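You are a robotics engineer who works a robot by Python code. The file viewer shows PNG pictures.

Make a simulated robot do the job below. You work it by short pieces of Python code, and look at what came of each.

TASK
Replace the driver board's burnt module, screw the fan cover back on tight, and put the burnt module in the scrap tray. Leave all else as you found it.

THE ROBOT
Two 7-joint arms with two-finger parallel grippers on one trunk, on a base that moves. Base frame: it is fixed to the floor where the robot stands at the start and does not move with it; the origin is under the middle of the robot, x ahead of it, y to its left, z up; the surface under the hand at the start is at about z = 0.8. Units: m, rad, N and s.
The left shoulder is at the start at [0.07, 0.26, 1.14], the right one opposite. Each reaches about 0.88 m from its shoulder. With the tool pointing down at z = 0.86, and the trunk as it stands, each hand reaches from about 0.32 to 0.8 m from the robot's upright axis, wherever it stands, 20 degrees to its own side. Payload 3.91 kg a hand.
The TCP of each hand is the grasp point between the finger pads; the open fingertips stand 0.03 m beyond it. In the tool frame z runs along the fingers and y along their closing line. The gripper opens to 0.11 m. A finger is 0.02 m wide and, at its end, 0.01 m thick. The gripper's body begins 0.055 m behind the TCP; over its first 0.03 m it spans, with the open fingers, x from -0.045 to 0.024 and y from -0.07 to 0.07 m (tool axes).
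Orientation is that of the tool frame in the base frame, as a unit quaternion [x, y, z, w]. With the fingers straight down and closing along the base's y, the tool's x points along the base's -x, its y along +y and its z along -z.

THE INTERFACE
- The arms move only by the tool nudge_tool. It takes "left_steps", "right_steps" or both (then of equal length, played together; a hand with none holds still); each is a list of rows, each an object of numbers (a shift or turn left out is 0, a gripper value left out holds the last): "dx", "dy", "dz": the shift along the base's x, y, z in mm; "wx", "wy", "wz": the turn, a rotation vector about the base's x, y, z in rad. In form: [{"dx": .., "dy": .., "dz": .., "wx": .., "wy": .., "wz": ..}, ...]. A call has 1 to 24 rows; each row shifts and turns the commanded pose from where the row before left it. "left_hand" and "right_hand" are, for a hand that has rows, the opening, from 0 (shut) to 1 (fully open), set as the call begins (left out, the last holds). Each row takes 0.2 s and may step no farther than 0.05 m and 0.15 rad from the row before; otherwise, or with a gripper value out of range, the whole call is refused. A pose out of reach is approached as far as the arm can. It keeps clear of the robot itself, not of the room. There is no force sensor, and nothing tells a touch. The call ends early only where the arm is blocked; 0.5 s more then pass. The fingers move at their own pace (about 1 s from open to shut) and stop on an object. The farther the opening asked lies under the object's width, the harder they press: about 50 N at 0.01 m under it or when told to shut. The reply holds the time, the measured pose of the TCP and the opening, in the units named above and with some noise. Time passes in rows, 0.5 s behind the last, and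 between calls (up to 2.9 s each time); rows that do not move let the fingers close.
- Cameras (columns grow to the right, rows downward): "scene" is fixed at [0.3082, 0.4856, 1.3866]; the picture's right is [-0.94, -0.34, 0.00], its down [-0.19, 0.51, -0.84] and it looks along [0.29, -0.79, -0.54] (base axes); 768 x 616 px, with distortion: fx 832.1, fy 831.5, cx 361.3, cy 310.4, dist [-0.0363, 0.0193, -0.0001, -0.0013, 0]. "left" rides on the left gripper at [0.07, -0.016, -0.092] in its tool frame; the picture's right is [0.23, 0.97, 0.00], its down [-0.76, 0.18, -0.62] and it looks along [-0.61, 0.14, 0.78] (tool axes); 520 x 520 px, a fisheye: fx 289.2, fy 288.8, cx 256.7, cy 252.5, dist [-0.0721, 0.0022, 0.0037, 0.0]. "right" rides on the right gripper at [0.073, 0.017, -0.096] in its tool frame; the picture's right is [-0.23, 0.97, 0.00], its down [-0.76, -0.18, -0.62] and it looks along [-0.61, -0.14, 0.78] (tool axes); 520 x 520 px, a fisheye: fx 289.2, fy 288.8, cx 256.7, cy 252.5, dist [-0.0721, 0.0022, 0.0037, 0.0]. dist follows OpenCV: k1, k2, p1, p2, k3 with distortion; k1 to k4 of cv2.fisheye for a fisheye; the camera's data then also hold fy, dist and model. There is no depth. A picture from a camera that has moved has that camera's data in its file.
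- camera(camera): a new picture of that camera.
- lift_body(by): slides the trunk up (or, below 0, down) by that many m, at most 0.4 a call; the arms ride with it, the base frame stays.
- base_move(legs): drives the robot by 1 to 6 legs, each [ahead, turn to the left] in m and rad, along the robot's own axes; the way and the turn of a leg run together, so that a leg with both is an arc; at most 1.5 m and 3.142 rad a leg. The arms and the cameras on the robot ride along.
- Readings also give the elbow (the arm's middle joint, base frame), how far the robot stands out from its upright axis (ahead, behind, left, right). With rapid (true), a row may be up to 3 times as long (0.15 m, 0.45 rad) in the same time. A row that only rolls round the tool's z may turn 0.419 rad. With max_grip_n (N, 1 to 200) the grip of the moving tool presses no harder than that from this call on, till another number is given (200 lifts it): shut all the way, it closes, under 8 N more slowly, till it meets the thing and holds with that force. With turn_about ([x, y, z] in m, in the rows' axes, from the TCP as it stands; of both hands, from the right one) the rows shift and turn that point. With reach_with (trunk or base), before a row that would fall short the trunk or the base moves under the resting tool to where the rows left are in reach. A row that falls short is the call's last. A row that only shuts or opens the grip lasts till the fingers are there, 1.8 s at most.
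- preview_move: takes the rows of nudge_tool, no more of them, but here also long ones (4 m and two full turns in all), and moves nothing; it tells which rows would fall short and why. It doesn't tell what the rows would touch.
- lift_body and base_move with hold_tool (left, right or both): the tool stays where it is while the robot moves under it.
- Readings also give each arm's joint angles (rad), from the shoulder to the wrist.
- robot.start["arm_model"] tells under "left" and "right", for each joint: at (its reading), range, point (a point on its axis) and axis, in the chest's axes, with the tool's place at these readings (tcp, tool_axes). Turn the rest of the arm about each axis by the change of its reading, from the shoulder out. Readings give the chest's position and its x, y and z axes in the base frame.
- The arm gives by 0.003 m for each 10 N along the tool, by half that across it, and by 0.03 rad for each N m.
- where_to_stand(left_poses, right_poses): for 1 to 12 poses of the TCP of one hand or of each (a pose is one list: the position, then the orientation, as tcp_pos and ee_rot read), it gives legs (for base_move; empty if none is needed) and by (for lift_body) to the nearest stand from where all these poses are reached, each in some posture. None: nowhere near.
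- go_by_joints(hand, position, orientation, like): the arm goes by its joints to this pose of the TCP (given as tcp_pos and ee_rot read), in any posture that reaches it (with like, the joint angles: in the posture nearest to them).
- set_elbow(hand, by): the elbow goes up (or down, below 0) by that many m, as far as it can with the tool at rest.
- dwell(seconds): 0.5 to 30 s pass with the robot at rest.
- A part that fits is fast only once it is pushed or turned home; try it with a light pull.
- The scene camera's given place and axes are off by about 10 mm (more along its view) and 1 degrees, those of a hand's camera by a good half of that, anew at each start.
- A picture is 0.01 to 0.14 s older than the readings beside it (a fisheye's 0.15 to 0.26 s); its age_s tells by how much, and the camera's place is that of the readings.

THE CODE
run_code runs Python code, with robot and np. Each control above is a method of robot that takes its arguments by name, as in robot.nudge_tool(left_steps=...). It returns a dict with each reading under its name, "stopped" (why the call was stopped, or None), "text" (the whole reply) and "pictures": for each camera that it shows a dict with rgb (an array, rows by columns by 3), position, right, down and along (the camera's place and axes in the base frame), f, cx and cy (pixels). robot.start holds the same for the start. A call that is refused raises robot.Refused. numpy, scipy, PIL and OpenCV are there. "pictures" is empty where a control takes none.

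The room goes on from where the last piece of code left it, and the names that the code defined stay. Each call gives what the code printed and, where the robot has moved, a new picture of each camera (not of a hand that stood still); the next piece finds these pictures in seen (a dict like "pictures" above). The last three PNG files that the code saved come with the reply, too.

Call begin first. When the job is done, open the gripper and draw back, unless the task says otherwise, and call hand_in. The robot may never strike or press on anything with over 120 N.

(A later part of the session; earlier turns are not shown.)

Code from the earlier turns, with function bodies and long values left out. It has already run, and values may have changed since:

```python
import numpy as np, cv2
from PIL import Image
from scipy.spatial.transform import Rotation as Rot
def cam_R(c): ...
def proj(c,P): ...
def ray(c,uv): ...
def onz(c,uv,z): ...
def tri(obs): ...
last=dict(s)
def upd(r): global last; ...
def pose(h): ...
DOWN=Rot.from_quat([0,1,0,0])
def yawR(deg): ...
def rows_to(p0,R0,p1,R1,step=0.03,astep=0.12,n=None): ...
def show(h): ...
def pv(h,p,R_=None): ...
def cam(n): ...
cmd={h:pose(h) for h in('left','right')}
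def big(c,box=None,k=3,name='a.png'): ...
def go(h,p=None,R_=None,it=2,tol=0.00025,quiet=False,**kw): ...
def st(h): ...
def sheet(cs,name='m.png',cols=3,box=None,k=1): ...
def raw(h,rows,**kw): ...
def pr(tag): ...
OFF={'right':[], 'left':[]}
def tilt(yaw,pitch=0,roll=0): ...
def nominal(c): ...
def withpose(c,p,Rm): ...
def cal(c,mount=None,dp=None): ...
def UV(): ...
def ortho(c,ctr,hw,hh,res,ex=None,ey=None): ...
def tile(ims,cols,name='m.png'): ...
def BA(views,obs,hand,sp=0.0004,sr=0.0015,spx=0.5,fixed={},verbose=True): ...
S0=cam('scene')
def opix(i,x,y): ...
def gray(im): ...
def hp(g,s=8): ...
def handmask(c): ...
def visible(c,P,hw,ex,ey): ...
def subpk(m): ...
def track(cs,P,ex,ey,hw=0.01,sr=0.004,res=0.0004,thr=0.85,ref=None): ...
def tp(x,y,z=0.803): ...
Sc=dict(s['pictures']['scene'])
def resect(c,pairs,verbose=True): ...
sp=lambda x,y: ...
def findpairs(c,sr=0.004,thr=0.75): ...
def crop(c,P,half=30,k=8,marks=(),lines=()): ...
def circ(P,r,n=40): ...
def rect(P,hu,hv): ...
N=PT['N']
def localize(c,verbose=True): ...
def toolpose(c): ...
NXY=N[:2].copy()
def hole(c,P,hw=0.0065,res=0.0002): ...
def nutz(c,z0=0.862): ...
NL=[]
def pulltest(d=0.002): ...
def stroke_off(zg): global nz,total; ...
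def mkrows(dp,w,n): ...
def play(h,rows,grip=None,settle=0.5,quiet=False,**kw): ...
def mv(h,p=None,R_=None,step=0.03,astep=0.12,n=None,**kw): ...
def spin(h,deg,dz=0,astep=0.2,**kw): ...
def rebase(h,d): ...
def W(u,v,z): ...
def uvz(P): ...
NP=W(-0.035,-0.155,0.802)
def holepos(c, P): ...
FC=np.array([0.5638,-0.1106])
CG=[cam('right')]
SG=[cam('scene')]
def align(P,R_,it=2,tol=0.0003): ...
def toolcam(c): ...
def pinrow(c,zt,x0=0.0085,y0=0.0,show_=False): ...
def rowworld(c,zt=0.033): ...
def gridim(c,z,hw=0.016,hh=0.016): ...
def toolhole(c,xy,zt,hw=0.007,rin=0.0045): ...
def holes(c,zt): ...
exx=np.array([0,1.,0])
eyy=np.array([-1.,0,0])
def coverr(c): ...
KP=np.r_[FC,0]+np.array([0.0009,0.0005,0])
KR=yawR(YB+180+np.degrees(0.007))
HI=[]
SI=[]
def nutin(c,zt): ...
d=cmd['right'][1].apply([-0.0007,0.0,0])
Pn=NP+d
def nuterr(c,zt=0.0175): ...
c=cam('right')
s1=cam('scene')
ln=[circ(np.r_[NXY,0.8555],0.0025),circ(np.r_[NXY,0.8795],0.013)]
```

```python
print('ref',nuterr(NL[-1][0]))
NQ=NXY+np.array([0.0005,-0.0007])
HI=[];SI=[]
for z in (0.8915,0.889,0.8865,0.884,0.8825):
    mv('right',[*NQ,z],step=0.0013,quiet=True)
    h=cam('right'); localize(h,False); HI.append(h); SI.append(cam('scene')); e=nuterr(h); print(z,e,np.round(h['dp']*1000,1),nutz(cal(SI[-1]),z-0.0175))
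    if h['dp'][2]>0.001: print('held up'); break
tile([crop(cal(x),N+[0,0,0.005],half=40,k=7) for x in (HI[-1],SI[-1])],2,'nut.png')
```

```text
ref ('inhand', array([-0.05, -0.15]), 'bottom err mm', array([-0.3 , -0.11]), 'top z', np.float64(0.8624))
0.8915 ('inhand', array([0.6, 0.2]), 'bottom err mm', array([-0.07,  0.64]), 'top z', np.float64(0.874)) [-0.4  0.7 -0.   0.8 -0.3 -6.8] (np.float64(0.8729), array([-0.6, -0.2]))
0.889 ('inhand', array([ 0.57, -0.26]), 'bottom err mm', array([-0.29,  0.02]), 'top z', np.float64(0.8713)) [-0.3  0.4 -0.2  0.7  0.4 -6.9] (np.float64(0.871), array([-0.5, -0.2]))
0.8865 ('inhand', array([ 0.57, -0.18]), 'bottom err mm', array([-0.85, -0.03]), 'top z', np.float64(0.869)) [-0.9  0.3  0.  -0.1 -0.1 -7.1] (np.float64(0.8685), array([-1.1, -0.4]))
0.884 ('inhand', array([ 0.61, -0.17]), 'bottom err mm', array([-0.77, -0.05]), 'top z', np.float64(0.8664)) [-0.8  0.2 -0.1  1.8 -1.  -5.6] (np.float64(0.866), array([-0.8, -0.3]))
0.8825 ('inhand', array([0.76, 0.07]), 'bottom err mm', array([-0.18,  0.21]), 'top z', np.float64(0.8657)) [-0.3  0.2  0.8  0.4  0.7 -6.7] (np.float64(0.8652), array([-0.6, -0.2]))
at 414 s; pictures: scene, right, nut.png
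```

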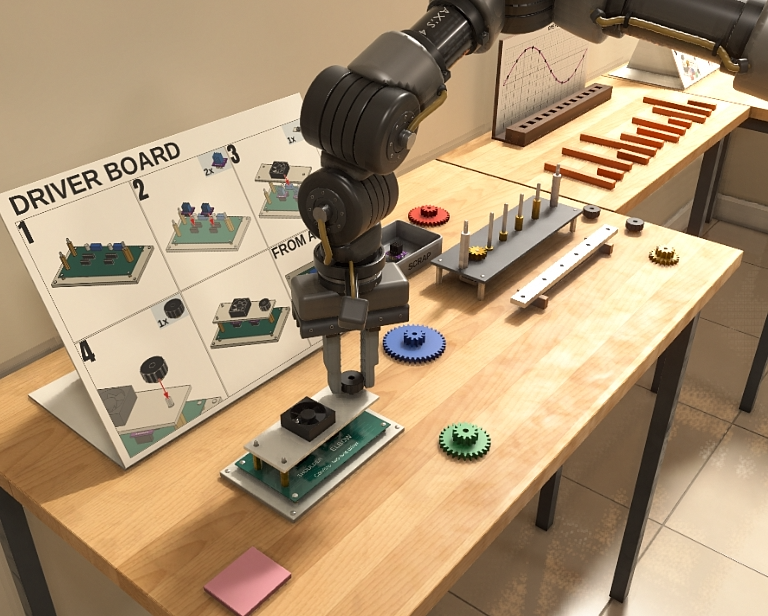

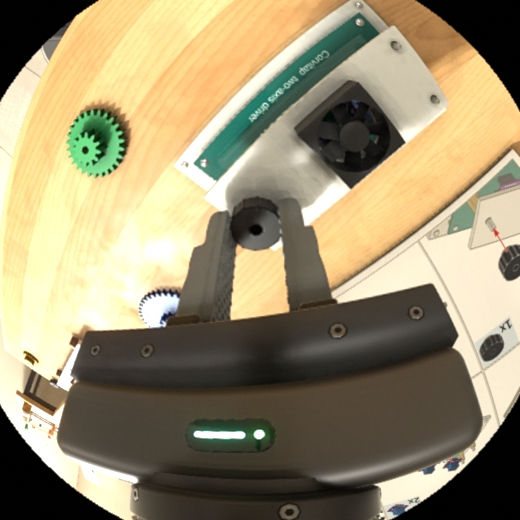

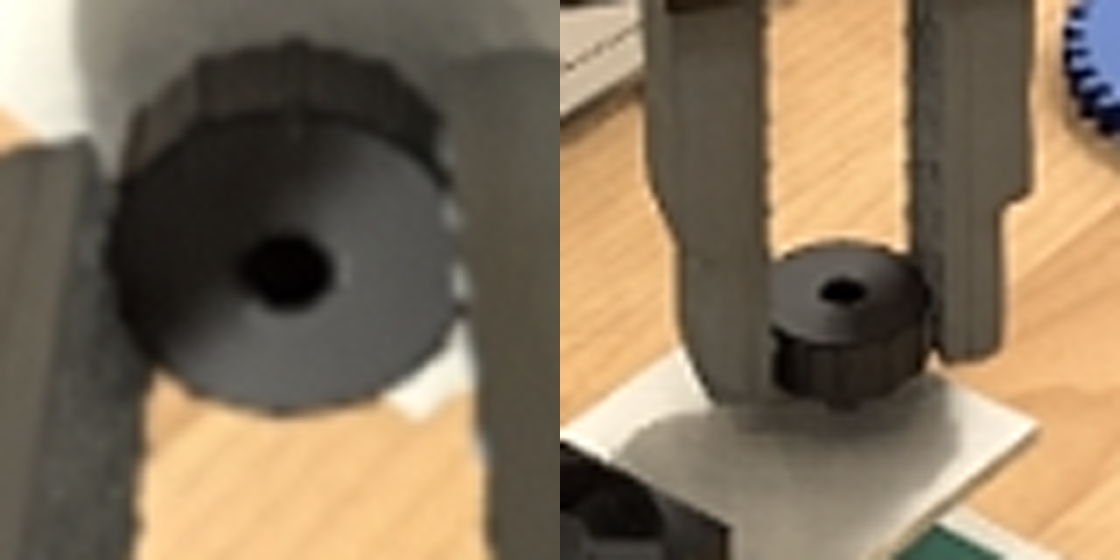

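```python
def turn(deg,dz,ecc=0.0,astep=0.15,**kw):
    p,R_=cmd['right']; R1=Rot.from_euler('z',deg,degrees=True)*R_
    dp=R_.apply([ecc,0,0])-R1.apply([ecc,0,0])+[0,0,dz]
    n=max(1,int(np.ceil(abs(np.radians(deg))/astep)))
    return play('right',mkrows(dp,[0,0,np.radians(deg)],n),**kw)
mv('right',[*NQ,0.882],quiet=True)
on=0
for k in range(5):
    turn(-60,-0.00017,0.0006,quiet=True); on+=60
    h=cam('right'); localize(h,False); print(on,nuterr(h),np.round(h['dp']*1000,1),nutz(cal(cam('scene')),0.865)[0],last['right_joint angles'][6])
z=cmd['right'][0][2]
mv('right',cmd['right'][0]+[0,0,0.0035],quiet=True)
h=cam('right'); localize(h,False); print('pull',cmd['right'][0][2],nuterr(h),np.round(h['dp']*1000,1))
```

```text
60 ('inhand', array([0.53, 0.33]), 'bottom err mm', array([-0.28,  0.18]), 'top z', np.float64(0.8655)) [-0.8  0.8  1.2 -3.3 -0.7 -6.5] 0.8652 -1.412
120 ('inhand', array([0.6 , 0.17]), 'bottom err mm', array([-0.15,  0.25]), 'top z', np.float64(0.8655)) [-0.4  0.7  1.4 -1.2  0.1 -5.7] 0.8613 -0.368
180 ('inhand', array([0.86, 0.16]), 'bottom err mm', array([0.08, 0.25]), 'top z', np.float64(0.8652)) [-0.2  0.8  1.3  0.4 -0.2 -2.8] 0.8648 0.665
240 ('inhand', array([0.91, 0.43]), 'bottom err mm', array([-0.24,  0.29]), 'top z', np.float64(0.8652)) [ 0.   0.7  1.5 -2.3 -0.4 -7.1] 0.8648 1.7
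300 ('inhand', array([ 0.63, -0.01]), 'bottom err mm', array([0.14, 0.18]), 'top z', np.float64(0.8646)) [-0.   0.5  1.2 -2.3  0.5 -7.7] 0.8614 2.745
pull 0.8844818239761076 ('inhand', array([0.55, 0.04]), 'bottom err mm', array([0.15, 0.08]), 'top z', np.float64(0.8649)) [-0.1  0.3 -2.1 -0.8  0.1 -4.8]
at 427 s; pictures: scene, right
```

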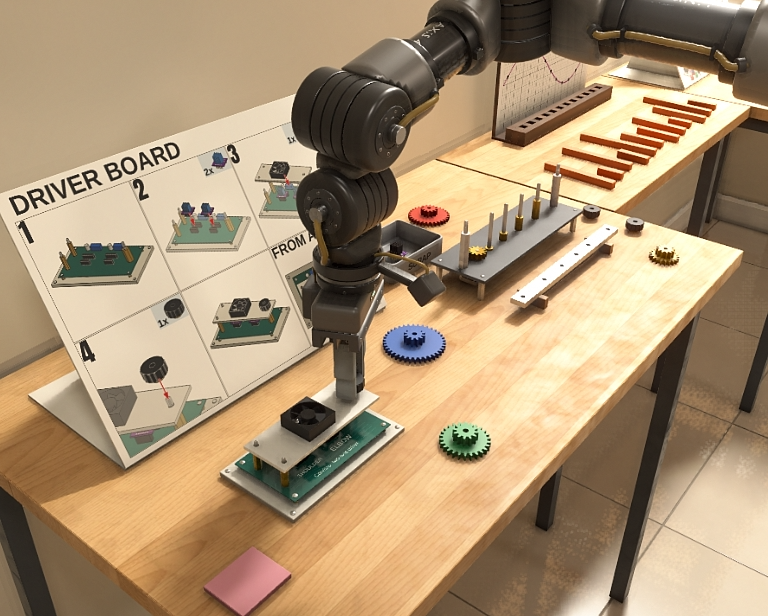

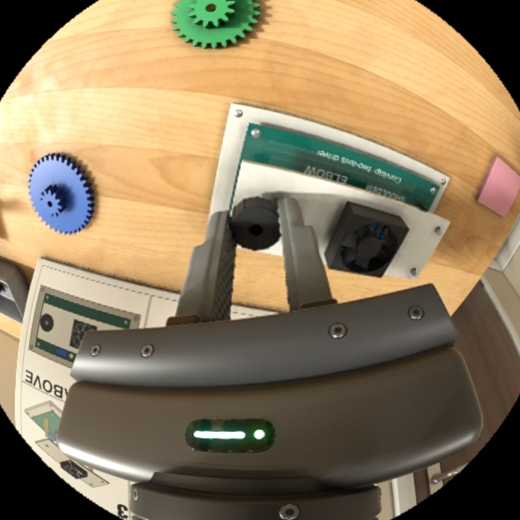

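```python
NQ=NXY+np.array([0.0002,-0.0005])
def regrip(nzz,grip_n=40):
    mv('right',[*cmd['right'][0][:2],nzz+0.0175],quiet=True,settle=0)
    mv('right',grip=0.042/0.11,n=1,quiet=True,settle=0)
    yw=np.degrees((cmd['right'][1]*DOWN.inv()).as_rotvec()[2])%360
    if yw>330: yw-=360
    p=cmd['right'][0]; dg=305-yw
    play('right',mkrows(np.r_[NQ,nzz+0.0175]-p,[0,0,np.radians(dg)],int(np.ceil(np.radians(dg)/0.3))),quiet=True)
    Sx=cam('scene'); z=nutz(cal(Sx),nzz)[0]
    mv('right',grip=0.0,n=1,max_grip_n=grip_n,quiet=True)
    print('regrip: nut top',z,'w',last['right_width'])
    return z,Sx
nz=0.8645
for k in range(3):
    nz,_=regrip(nz)
    turn(-150,-0.0005,quiet=True); turn(-150,-0.0004,quiet=True); on+=300; nz-=0.0008
    h=cam('right'); localize(h,False); print(on,nuterr(h),np.round(h['dp']*1000,1))
nz,_=regrip(nz)
```

```text
regrip: nut top 0.8646 w 0.025
600 ('inhand', array([-0.52,  0.06]), 'bottom err mm', array([0.59, 0.32]), 'top z', np.float64(0.8636)) [-0.2  0.7  0.   1.6 -0.7 -4.1]
regrip: nut top 0.8639 w 0.0249
900 ('inhand', array([-0.57,  0.01]), 'bottom err mm', array([0.89, 0.12]), 'top z', np.float64(0.8624)) [ 0.1  0.5 -0.5  1.3 -0.5 -5.4]
regrip: nut top 0.863 w 0.025
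1200 ('inhand', array([-0.35, -0.08]), 'bottom err mm', array([0.24, 0.05]), 'top z', np.float64(0.8622)) [-0.3  0.5  0.   2.8  0.1 -1.8]
regrip: nut top 0.8622 w 0.025
at 483 s; pictures: scene, right
```

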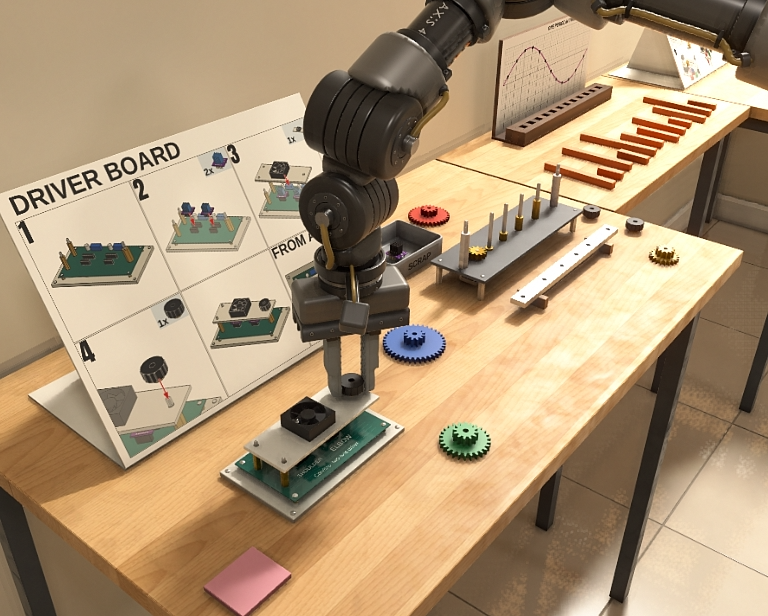

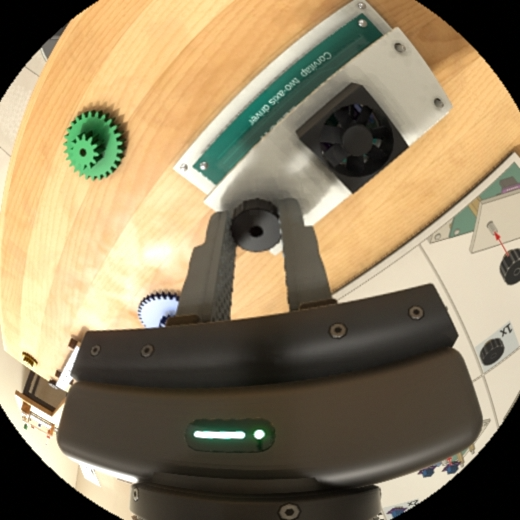

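```python
def ribs(c,zt=0.0175):
    o=nutin(c,zt); tc=toolcam(c)
    a=np.radians(np.arange(-60,61,0.5)); rr=np.arange(0.010,0.017,0.00005)
    Pw=np.stack([o[0]/1000+rr[:,None]*np.cos(a),o[1]/1000+rr[:,None]*np.sin(a),np.full((len(rr),len(a)),zt+0.0108)],-1)
    uv=proj(tc,Pw).astype(np.float32); im=cv2.remap(c['rgb'],uv[...,0],uv[...,1],cv2.INTER_CUBIC); g_=gray(im)
    lo=g_[20:40].mean(0); hi=g_[100:120].mean(0); e=(np.clip((hi-g_)/(hi-lo+1e-3),0,1)[40:100]).sum(0)
    m=slice(30,-30); e=e[m]; aa=a[m]; e=e-np.polyval(np.polyfit(aa,e,2),aa); zc=(e*np.exp(1j*12*aa)).mean()
    return round(float(np.degrees(np.angle(zc))/12),1),round(float(abs(zc)),2)
def rep(tag):
    h=cam('right'); localize(h,False); TL_.append(h)
    print(tag,'ribs',ribs(h),'top z',nuterr(h)[-1],'dp',np.round(h['dp']*1000,1),'read yaw err',round(OFF['right'][-1][5],3),'w',last['right_width'])
    return h
TL_=[]
rep(on)
for d in (60,60,30,30,20,20,20):
    turn(-d,-d/360*0.001,astep=0.1,quiet=True); on+=d
    h=rep(on)
    if h['dp'][5]>0.008: print('resisting'); break
tile([ortho(toolcam(x),[0.002,0,0.0175],0.016,0.02,0.0001,exx,eyy) for x in TL_],4,'ribs.png')
```

```text
1200 ribs (14.9, 2.43) top z 0.862 dp [-0.6  0.6 -0.2  0.7 -2.2 -2.4] read yaw err 0.002 w 0.025
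1260 ribs (14.7, 1.9) top z 0.862 dp [-0.6  1.5 -0.  -6.6 -0.6 -5. ] read yaw err -0.001 w 0.025
1320 ribs (1.2, 0.93) top z 0.8619 dp [-0.2  1.   0.1 -2.6  0.7 -1.1] read yaw err 0.001 w 0.025
1350 ribs (10.4, 2.97) top z 0.8614 dp [-0.1  1.  -0.3 -0.   0.2 -1.3] read yaw err 0.003 w 0.025
1380 ribs (14.3, 2.37) top z 0.8615 dp [ 0.   0.9 -0.   0.6  1.4 -0.3] read yaw err 0.001 w 0.025
1400 ribs (13.4, 1.03) top z 0.8617 dp [0.1 0.7 0.2 2.1 2.  1.5] read yaw err 0.002 w 0.025
1420 ribs (14.7, 2.07) top z 0.8618 dp [-0.   0.7  0.4  1.7  0.4 -0.7] read yaw err 0.001 w 0.025
1440 ribs (-13.7, 1.63) top z 0.8616 dp [-0.   0.7  0.4  0.4 -0.2  0.6] read yaw err 0.003 w 0.025
at 498 s; pictures: scene, right, ribs.png
```

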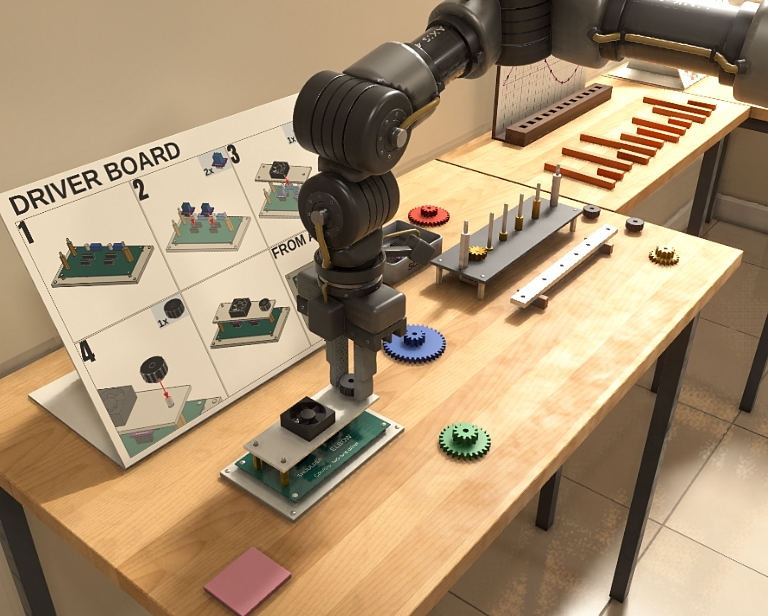

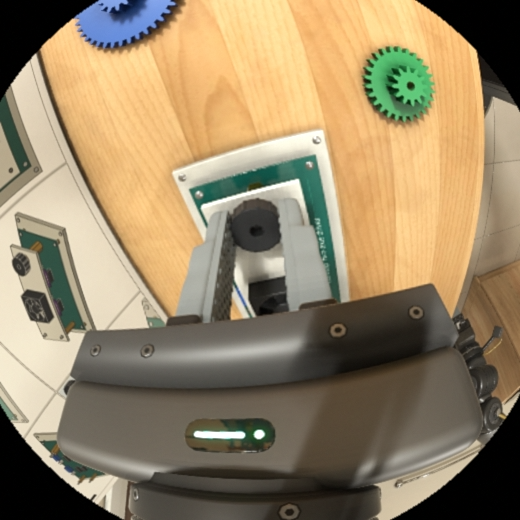

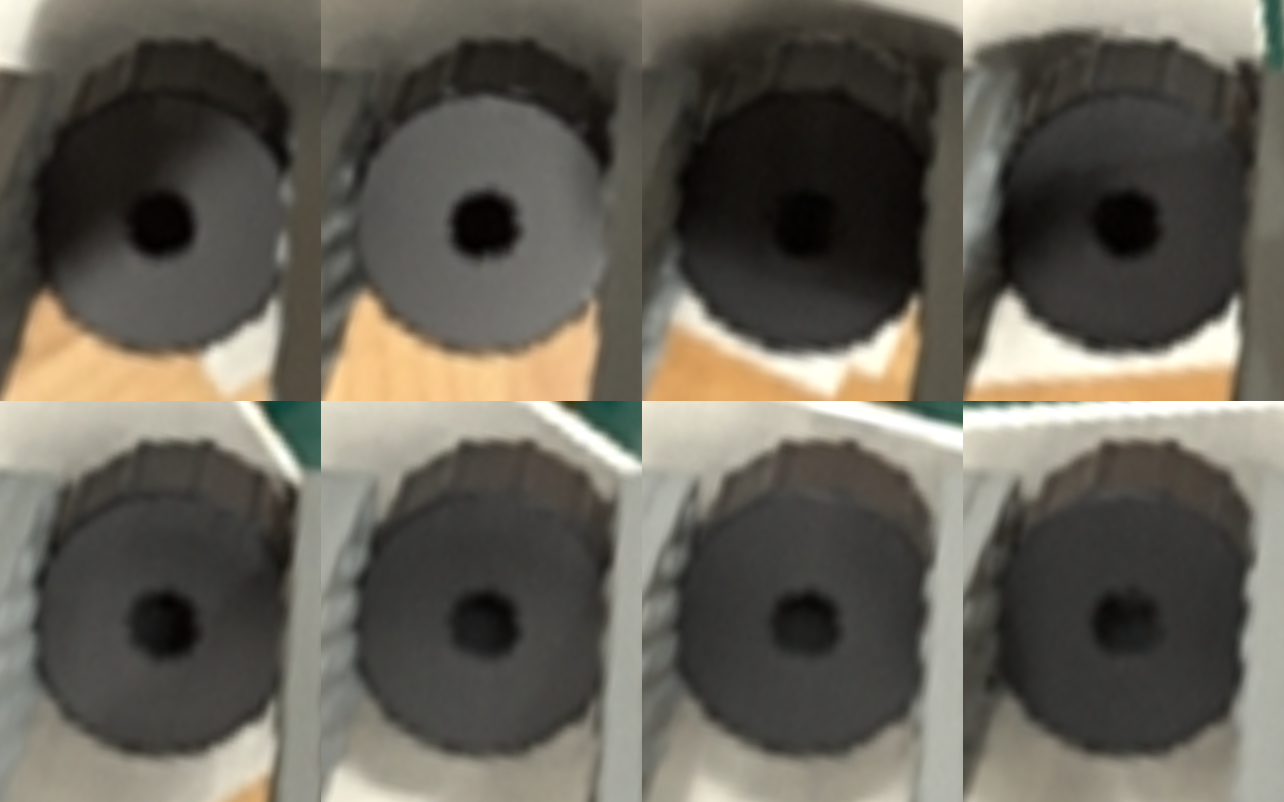

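```python
TL_=[TL_[-1]]
for d in (10,10,10,10,10,10):
    turn(-d,0,astep=0.06,quiet=True); on+=d
    h=rep(on)
    if h['dp'][5]>0.012: print('resisting'); break
tile([ortho(toolcam(x),[0.002,0,0.0175],0.016,0.02,0.0001,exx,eyy) for x in TL_],4,'ribs.png')
```

```text
1450 ribs (-14.8, 2.14) top z 0.8616 dp [-0.2  0.7  0.3 -0.1 -1.6  4. ] read yaw err 0.005 w 0.025
1460 ribs (13.8, 1.55) top z 0.8615 dp [-0.3  0.6  0.2  1.5 -3.2  2.3] read yaw err 0.005 w 0.025
1470 ribs (14.8, 1.97) top z 0.8615 dp [-0.4  0.6  0.2  0.7 -4.4  2.2] read yaw err 0.007 w 0.025
1480 ribs (13.1, 1.12) top z 0.8615 dp [-0.5  0.5  0.2  0.9 -5.1  5.7] read yaw err 0.007 w 0.025
1490 ribs (-11.2, 0.36) top z 0.8613 dp [-0.5  0.5  0.1  1.  -4.4  6.1] read yaw err 0.009 w 0.025
1500 ribs (-10.1, 2.27) top z 0.8611 dp [-0.4  0.6 -0.2 -0.4 -1.9 10.3] read yaw err 0.009 w 0.025
at 507 s; pictures: scene, right, ribs.png
```

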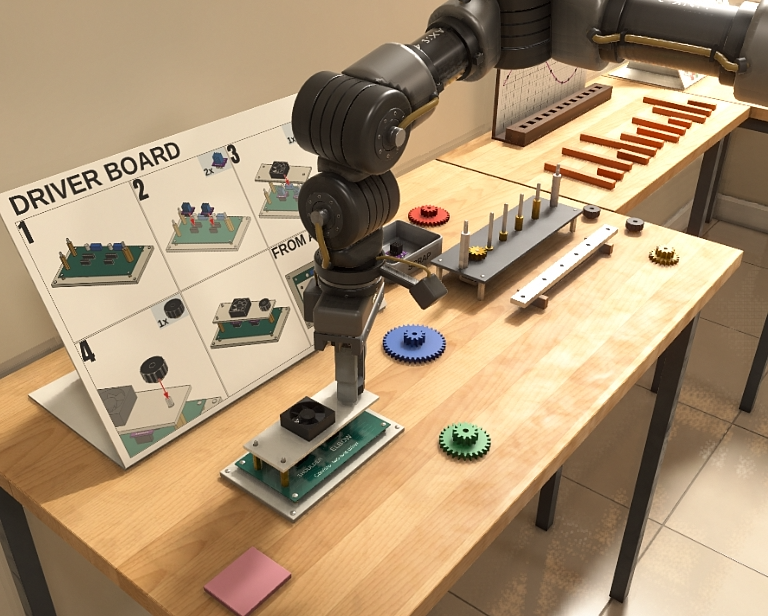

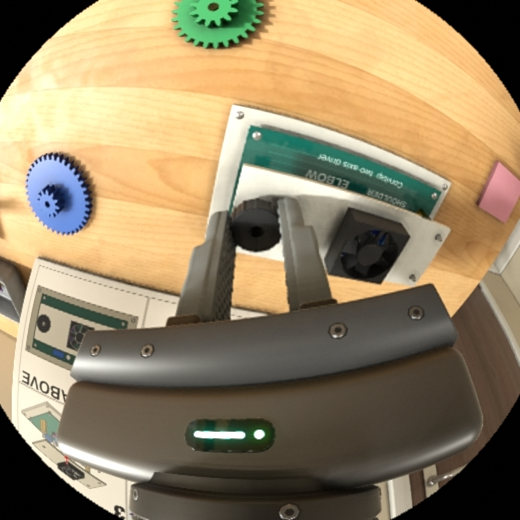

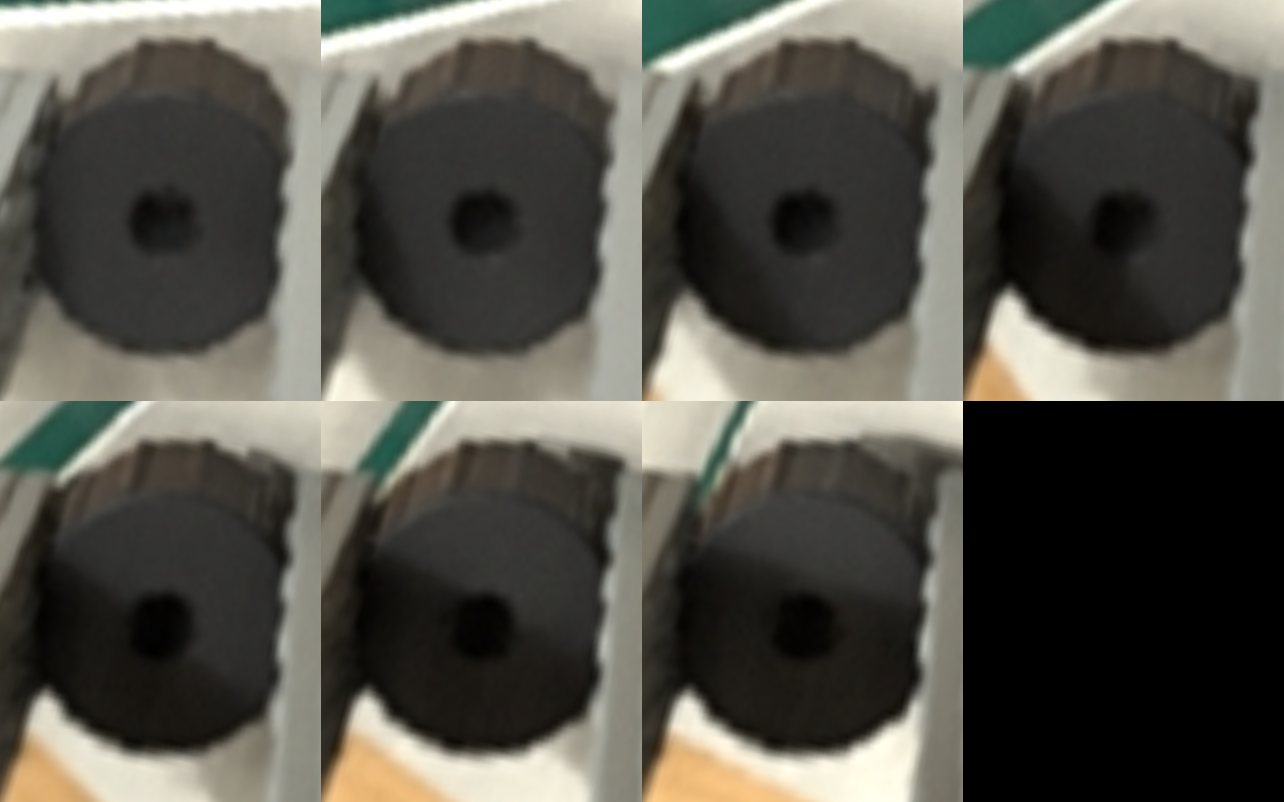

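```python
mv('right',grip=0.042/0.11,n=1,quiet=True)
h=cam('right'); localize(h,False); print('free dp',np.round(h['dp']*1000,1))
play('right',mkrows(np.r_[NQ,0.879]-cmd['right'][0],[0,0,np.radians(120)],8),quiet=True)
Sx=cam('scene'); print('nut top',nutz(cal(Sx),0.8615),'start',nutz(cal(Sc),0.8615))
h=cam('right'); localize(h,False); print('free dp',np.round(h['dp']*1000,1))
mv('right',grip=0.0,n=1,max_grip_n=40,quiet=True)
TL_=[]; rep(on)
for d in (8,8,8,8,8):
    turn(-d,0,astep=0.05,quiet=True); on+=d
    h=rep(on)
    if h['dp'][5]>0.028: print('stalled'); break
tile([ortho(toolcam(x),[0.002,0,0.0175],0.016,0.02,0.0001,exx,eyy) for x in TL_],3,'ribs.png')
```

```text
free dp [-0.3  0.9 -0.1 -2.1 -2.5 -1.3]
nut top (np.float64(0.8615), array([-0.1, -0. ])) start (np.float64(0.8615), array([-0.2, -0.1]))
free dp [ 0.3  0.5 -0.2 -1.4  0.7  1.9]
1500 ribs (14.4, 2.49) top z 0.8611 dp [ 0.1  0.7 -0.4 -0.7  0.3  0.4] read yaw err 0.004 w 0.0255
1508 ribs (14.3, 2.54) top z 0.8612 dp [ 0.2  0.7 -0.3 -0.1  1.9  7.1] read yaw err 0.008 w 0.0255
1516 ribs (13.6, 2.05) top z 0.8611 dp [ 0.1  0.6 -0.3 -0.1  1.7  7.5] read yaw err 0.009 w 0.0255
1524 ribs (13.6, 1.78) top z 0.8613 dp [ 0.   0.5 -0.1 -0.6  1.1  7.9] read yaw err 0.008 w 0.0255
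1532 ribs (-13.8, 1.74) top z 0.8614 dp [-0.   0.5 -0.1 -0.6  1.2  7.5] read yaw err 0.01 w 0.0255
1540 ribs (14.5, 2.08) top z 0.8615 dp [-0.2  0.4  0.   1.   0.   9. ] read yaw err 0.011 w 0.0255
at 520 s; pictures: scene, right, ribs.png
```

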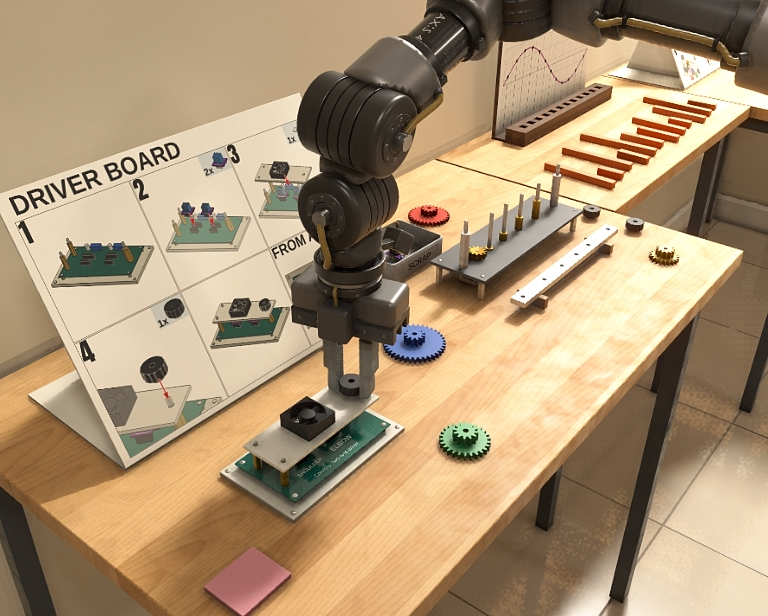

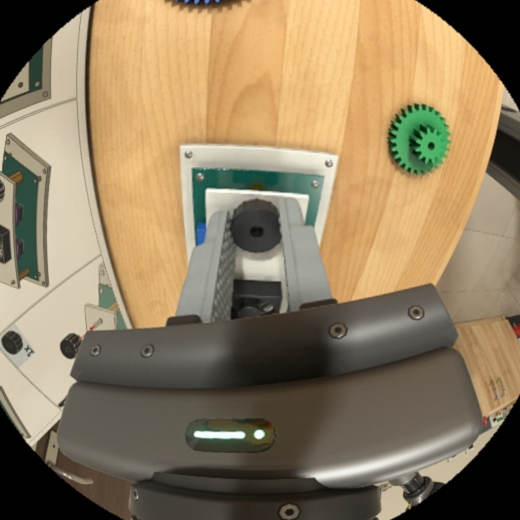

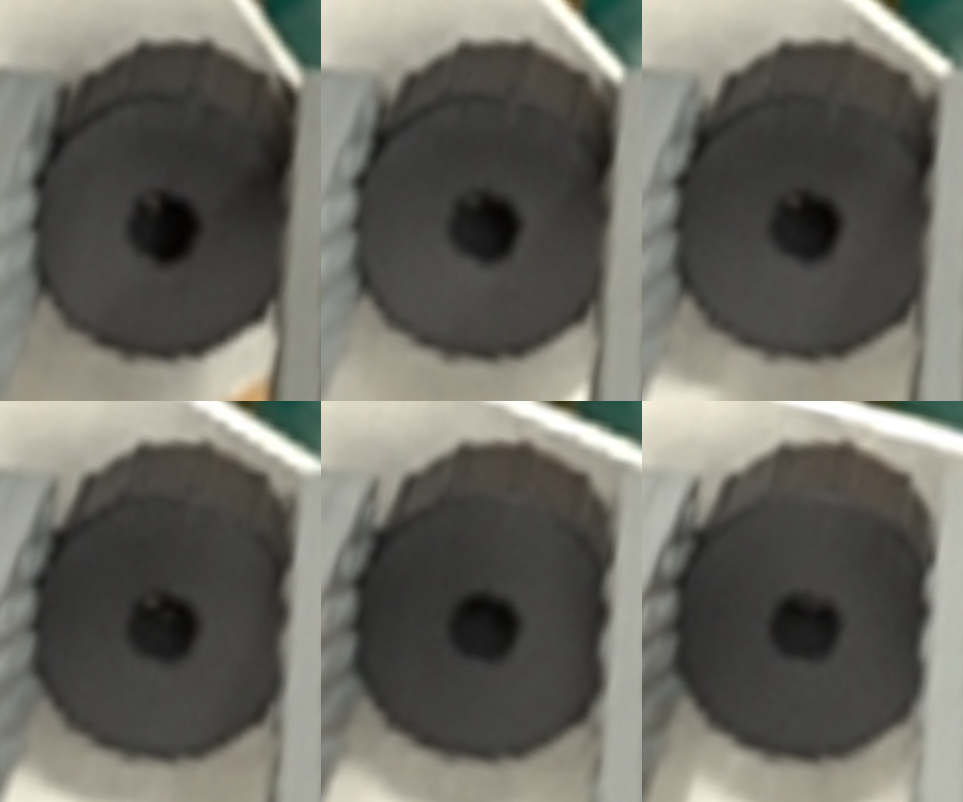

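```python
TL_=[TL_[-1]]
for d in (10,10,10,10):
    turn(-d,0,astep=0.05,quiet=True); on+=d
    h=rep(on)
    if h['dp'][5]>0.024: print('stalled'); break
tile([ortho(toolcam(x),[0.002,0,0.0175],0.016,0.02,0.0001,exx,eyy) for x in TL_],5,'ribs.png')
```

```text
1550 ribs (11.9, 2.17) top z 0.8614 dp [-0.1  0.5 -0.1 -1.4  2.2  8.5] read yaw err 0.011 w 0.0255
1560 ribs (12.8, 1.9) top z 0.8614 dp [-0.1  0.6 -0.1 -1.6  3.3  8.1] read yaw err 0.011 w 0.0256
1570 ribs (10.7, 1.71) top z 0.8613 dp [-0.2  0.7 -0.1 -0.1  3.5 10.1] read yaw err 0.012 w 0.0256
1580 ribs (9.9, 1.81) top z 0.8612 dp [-0.1  0.6 -0.2  3.7  4.   6.7] read yaw err 0.007 w 0.0257
at 526 s; pictures: scene, right, ribs.png
```

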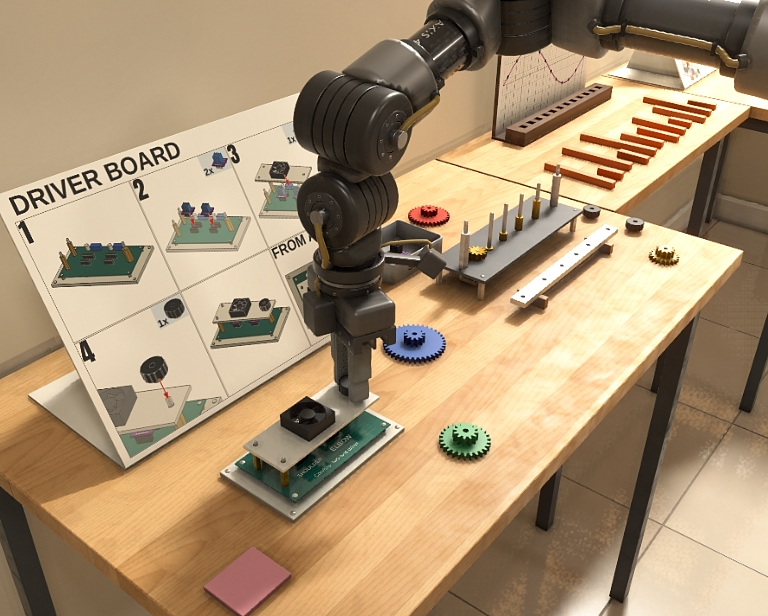

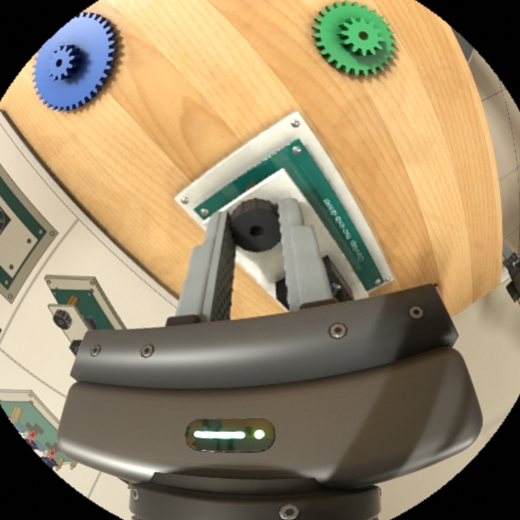

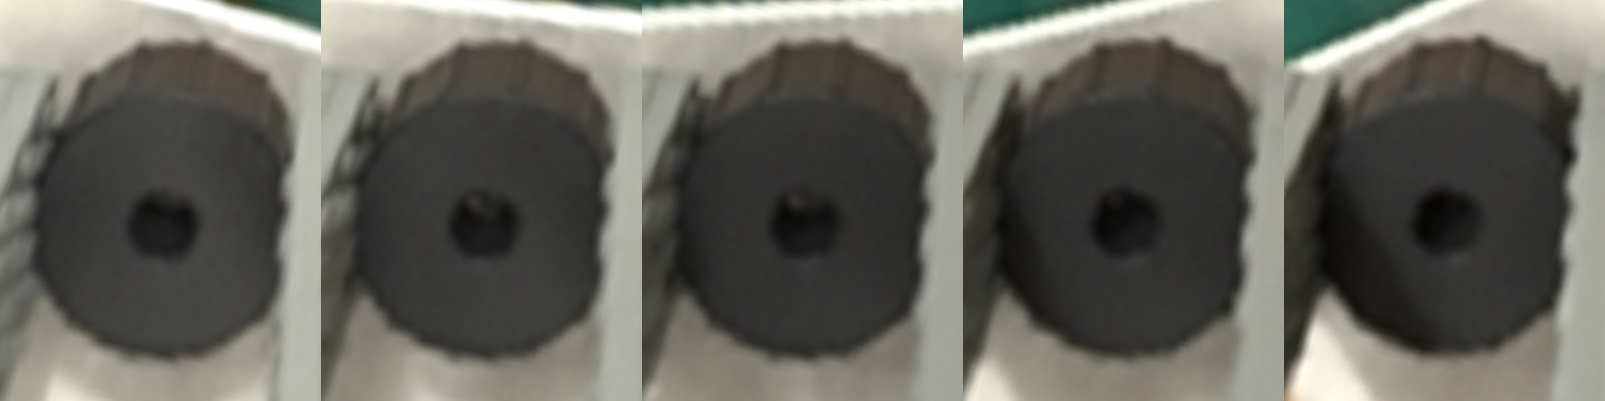

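```python
for k in range(2):
    upd(robot.dwell(seconds=1.5)); OFF['right'].append(np.r_[0,0,0,(pose('right')[1]*cmd['right'][1].inv()).as_rotvec()]); rep('dwell')
mv('right',grip=0.042/0.11,n=1,quiet=True)
h=cam('right'); localize(h,False); print('free dp',np.round(h['dp']*1000,1),OFF['right'][-1][5])
play('right',mkrows(np.r_[NQ,0.879]-cmd['right'][0],[0,0,np.radians(80)],6),quiet=True)
mv('right',[*NQ,0.91],step=0.015,quiet=True)
def avg(n,k=6):
    cs_=[cam(n) for i in range(k)]; c=dict(cs_[0]); c['rgb']=np.round(np.mean([x['rgb'] for x in cs_],0)).astype(np.uint8); return c
Sx=avg('scene'); print('nut top',nutz(cal(Sx),0.8615),'start',nutz(cal(Sc),0.8615),nutz(cal(S0),0.8615))
tile([crop(cal(x),N-[0,0,0.008],half=30,k=10,lines=[circ(N,0.013)]) for x in (Sc,Sx)],2,'nut.png')
```

```text
dwell ribs (10.6, 1.64) top z 0.8613 dp [-0.1  0.5 -0.2  5.6  3.4  2. ] read yaw err 0.005 w 0.0257
dwell ribs (11.4, 1.68) top z 0.8613 dp [-0.1  0.5 -0.2  5.   3.6  1.9] read yaw err 0.005 w 0.0256
free dp [-0.5  0.6 -0.1 -3.7 -0.2  2.1] 0.004568544673468632
nut top (np.float64(0.8614), array([-0.2, -0.1])) start (np.float64(0.8615), array([-0.2, -0.1])) (np.float64(0.8616), array([-0.2, -0.1]))
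at 535 s; pictures: scene, right, nut.png
```

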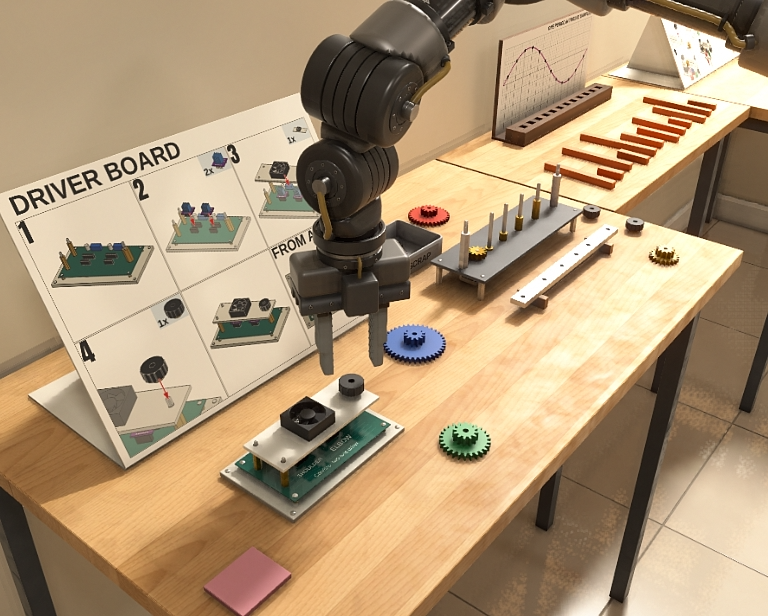

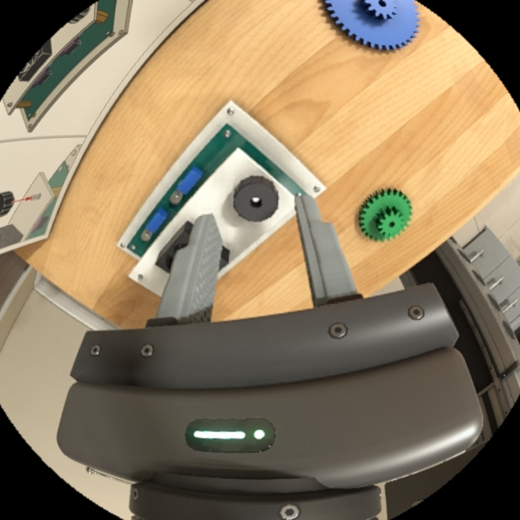

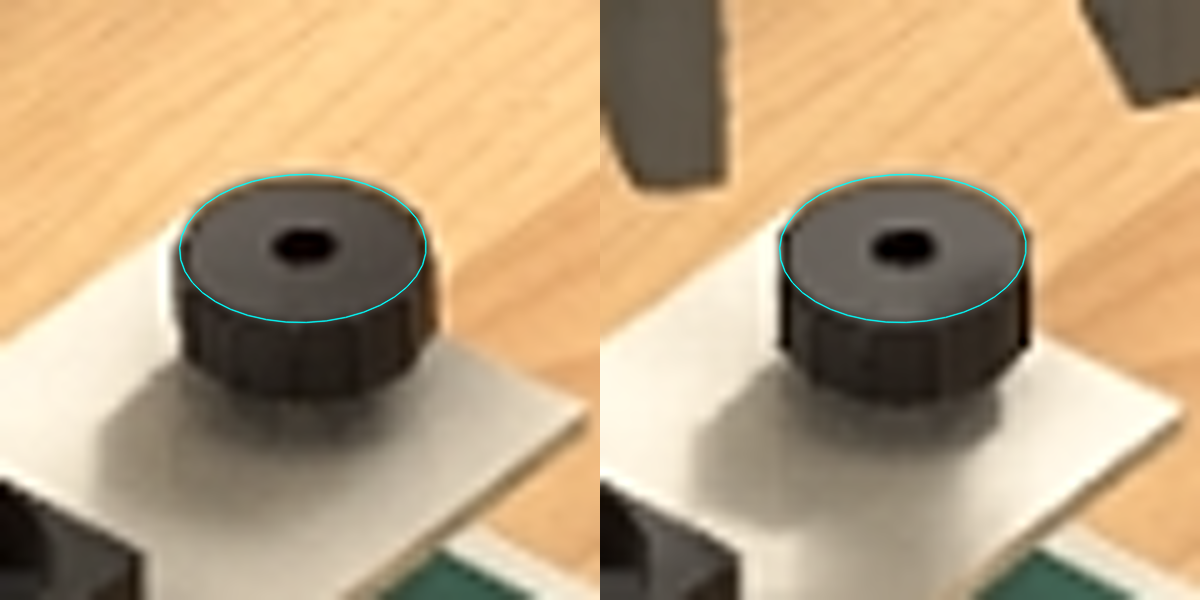

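```python
mv('right',[*NQ,0.879],step=0.008,quiet=True)
mv('right',grip=0.0,n=1,max_grip_n=20,quiet=True)
TL_=[]; rep(0)
for k in range(4):
    r=turn(-8,0,astep=0.05,quiet=True,settle=0); e0=OFF['right'][-1][5]
    upd(robot.dwell(seconds=0.5)); print('lag at end of move',round(e0,3)); rep(8*(k+1))
tile([ortho(toolcam(x),[0.002,0,0.0175],0.016,0.02,0.0001,exx,eyy) for x in TL_],5,'ribs.png')
```

```text
0 ribs (0.9, 0.96) top z 0.8617 dp [0.1 0.8 0.2 0.5 3.3 1.5] read yaw err 0.005 w 0.0261
lag at end of move 0.008
8 ribs (-10.4, 0.97) top z 0.8617 dp [-0.   0.7  0.2  3.3  1.5  3.2] read yaw err 0.008 w 0.026
lag at end of move 0.011
16 ribs (14.4, 1.59) top z 0.8618 dp [ 0.3  0.1  0.3 -2.1  1.4  7.6] read yaw err 0.011 w 0.0251
lag at end of move 0.013
24 ribs (5.7, 1.54) top z 0.862 dp [ 0.   0.7  0.5 -2.5  1.5  8. ] read yaw err 0.013 w 0.0257
lag at end of move 0.009
32 ribs (-2.1, 2.21) top z 0.862 dp [-0.   0.5  0.5 -2.   2.1  4. ] read yaw err 0.009 w 0.0262
at 544 s; pictures: scene, right, ribs.png
```

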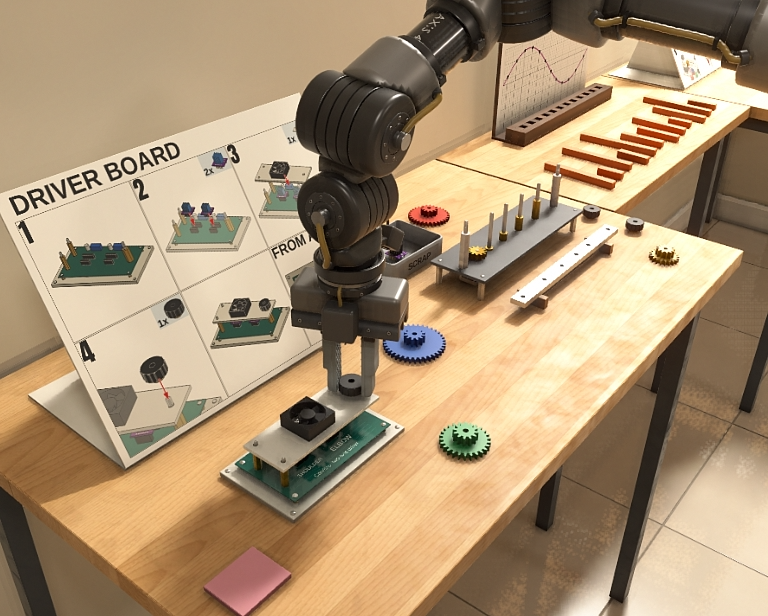

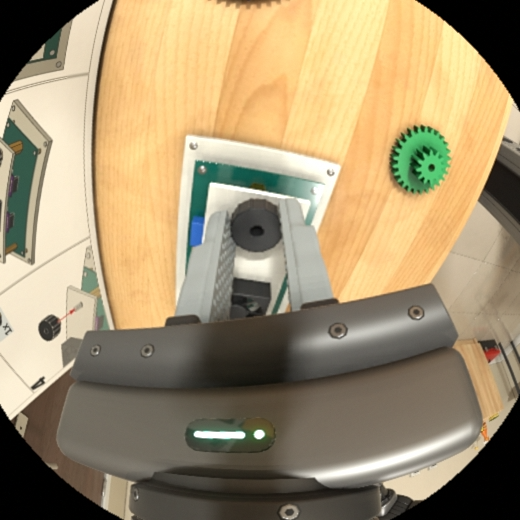

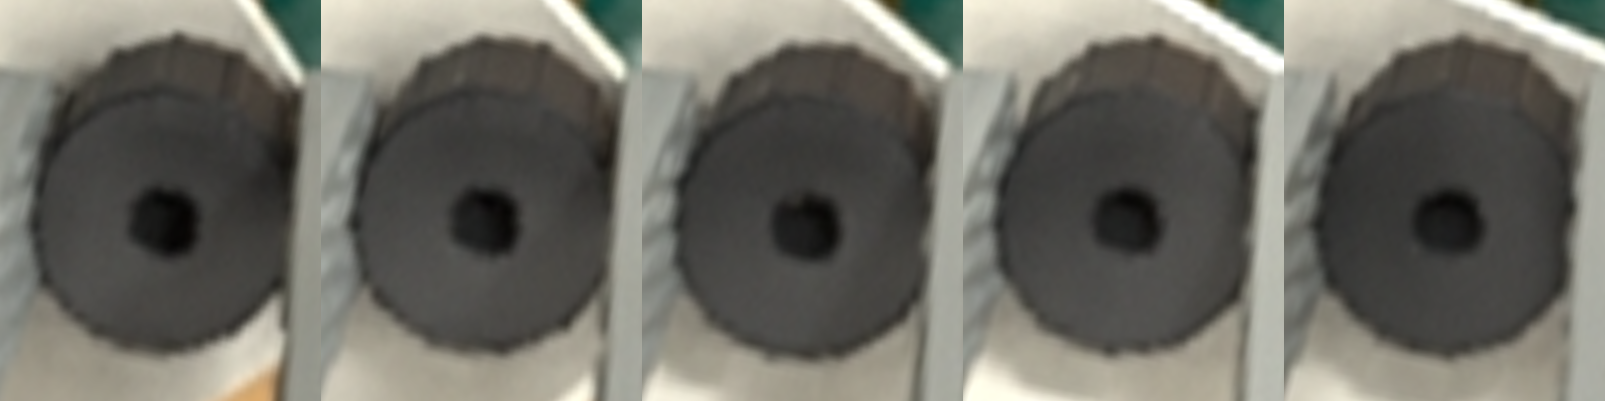

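```python
mv('right',grip=0.042/0.11,n=1,quiet=True)
play('right',mkrows(np.r_[NQ,0.879]-cmd['right'][0],[0,0,np.radians(46)],4),quiet=True)
mv('right',grip=0.0,n=1,max_grip_n=40,quiet=True)
TL_=[]; h=rep(0); pr_=ribs(h)[0]; sl=[]
for k in range(7):
    r=turn(-9,0,astep=0.05,quiet=True); h=rep(9*(k+1)); a=ribs(h)[0]; d=(pr_-a+10)%30-10; pr_=a; sl.append(d); print('   slip',round(d,1))
    if len(sl)>1 and sl[-1]+sl[-2]>13: print('slipping'); break
tile([ortho(toolcam(x),[0.002,0,0.0175],0.016,0.02,0.0001,exx,eyy) for x in TL_],4,'ribs.png')
```

```text
0 ribs (-12.6, 2.07) top z 0.8612 dp [ 0.4  0.6 -0.2 -4.   0.7 -2.4] read yaw err 0.002 w 0.025
9 ribs (12.8, 2.16) top z 0.8612 dp [-0.1  0.8 -0.3  2.8 -1.6 14.4] read yaw err 0.016 w 0.0253
   slip 4.6
18 ribs (10.2, 2.44) top z 0.8614 dp [-0.1  0.8 -0.1  0.7 -2.1  9.4] read yaw err 0.01 w 0.0253
   slip 2.6
27 ribs (3.9, 1.83) top z 0.8613 dp [-0.2  1.1 -0.2  0.3  0.4  9.3] read yaw err 0.01 w 0.0256
   slip 6.3
36 ribs (-4.7, 1.7) top z 0.8614 dp [ 0.2  0.4 -0.   1.7  1.9  6.7] read yaw err 0.008 w 0.0255
   slip 8.6
slipping
at 555 s; pictures: scene, right, ribs.png
```

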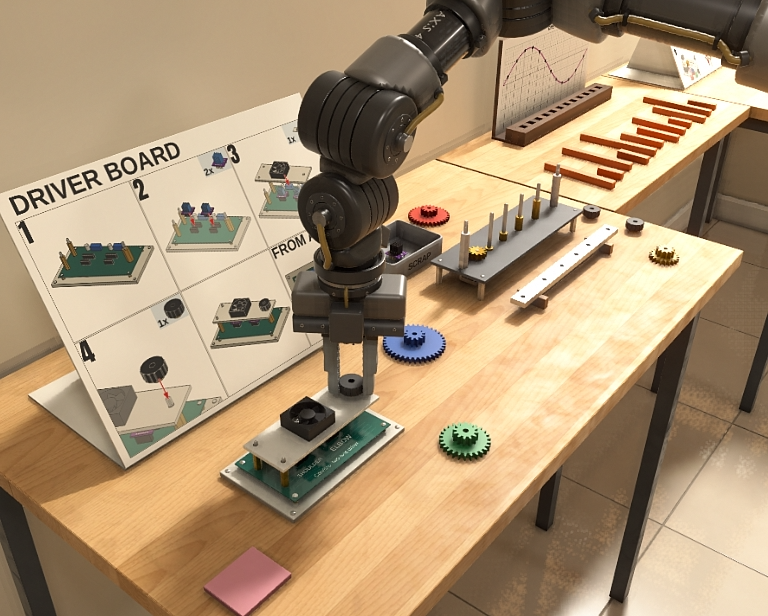

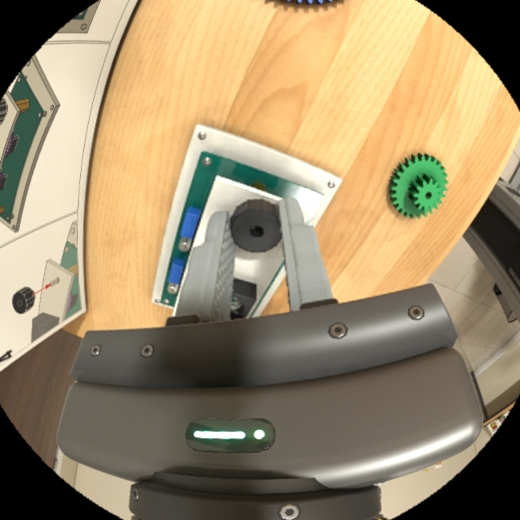

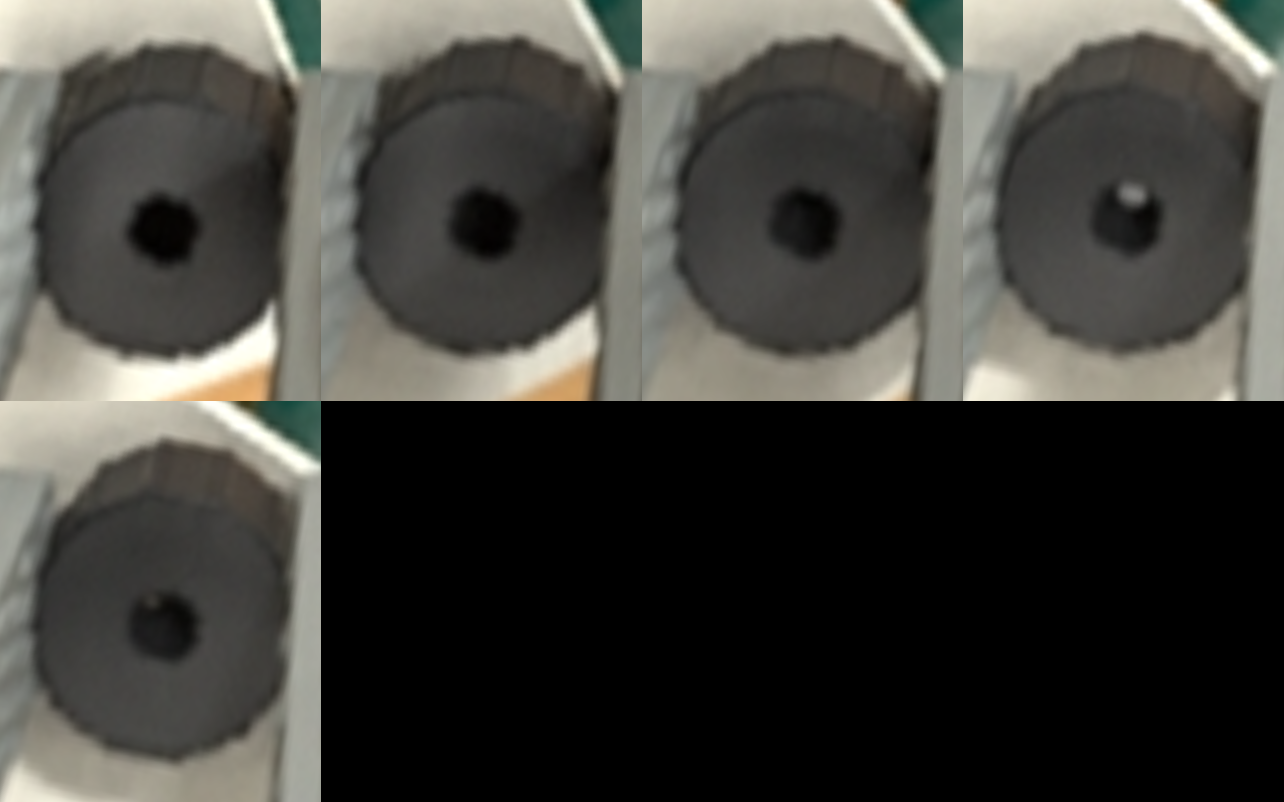

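```python
mv('right',grip=0.045/0.11,n=1,quiet=True,max_grip_n=200)
mv('right',[*NQ,0.94],step=0.015,quiet=True)
mv('right',[0.50,-0.16,0.97],yawR(20),astep=0.14,grip=1,quiet=True)
hf=cam('right')
mv('right',[0.40,-0.30,1.0],yawR(20))
upd(robot.dwell(seconds=3))
Sf=avg('scene'); print('nut top',nutz(cal(Sf),0.8615))
a=Sc['rgb'][180:616,180:700]; b=Sf['rgb'][180:616,180:700]
Image.fromarray(cv2.resize(np.hstack([a,b]),None,fx=1.7,fy=1.7,interpolation=cv2.INTER_CUBIC)).save('final.png')
tile([crop(cal(x),np.r_[FC,0.835],half=85,k=5) for x in (Sc,Sf)],2,'final2.png')
```

```text
right p [ 0.3999 -0.3     0.998 ] err mm [-0.1  0.  -2. ] rot err [0.004 0.003 0.007] w 0.1101 q [2.145, 0.805, -2.07, 2.344, -1.25, 0.23, 2.695] t 563.9
nut top (np.float64(0.8614), array([-0.2, -0.1]))
at 567 s; pictures: scene, right, final.png, final2.png
```

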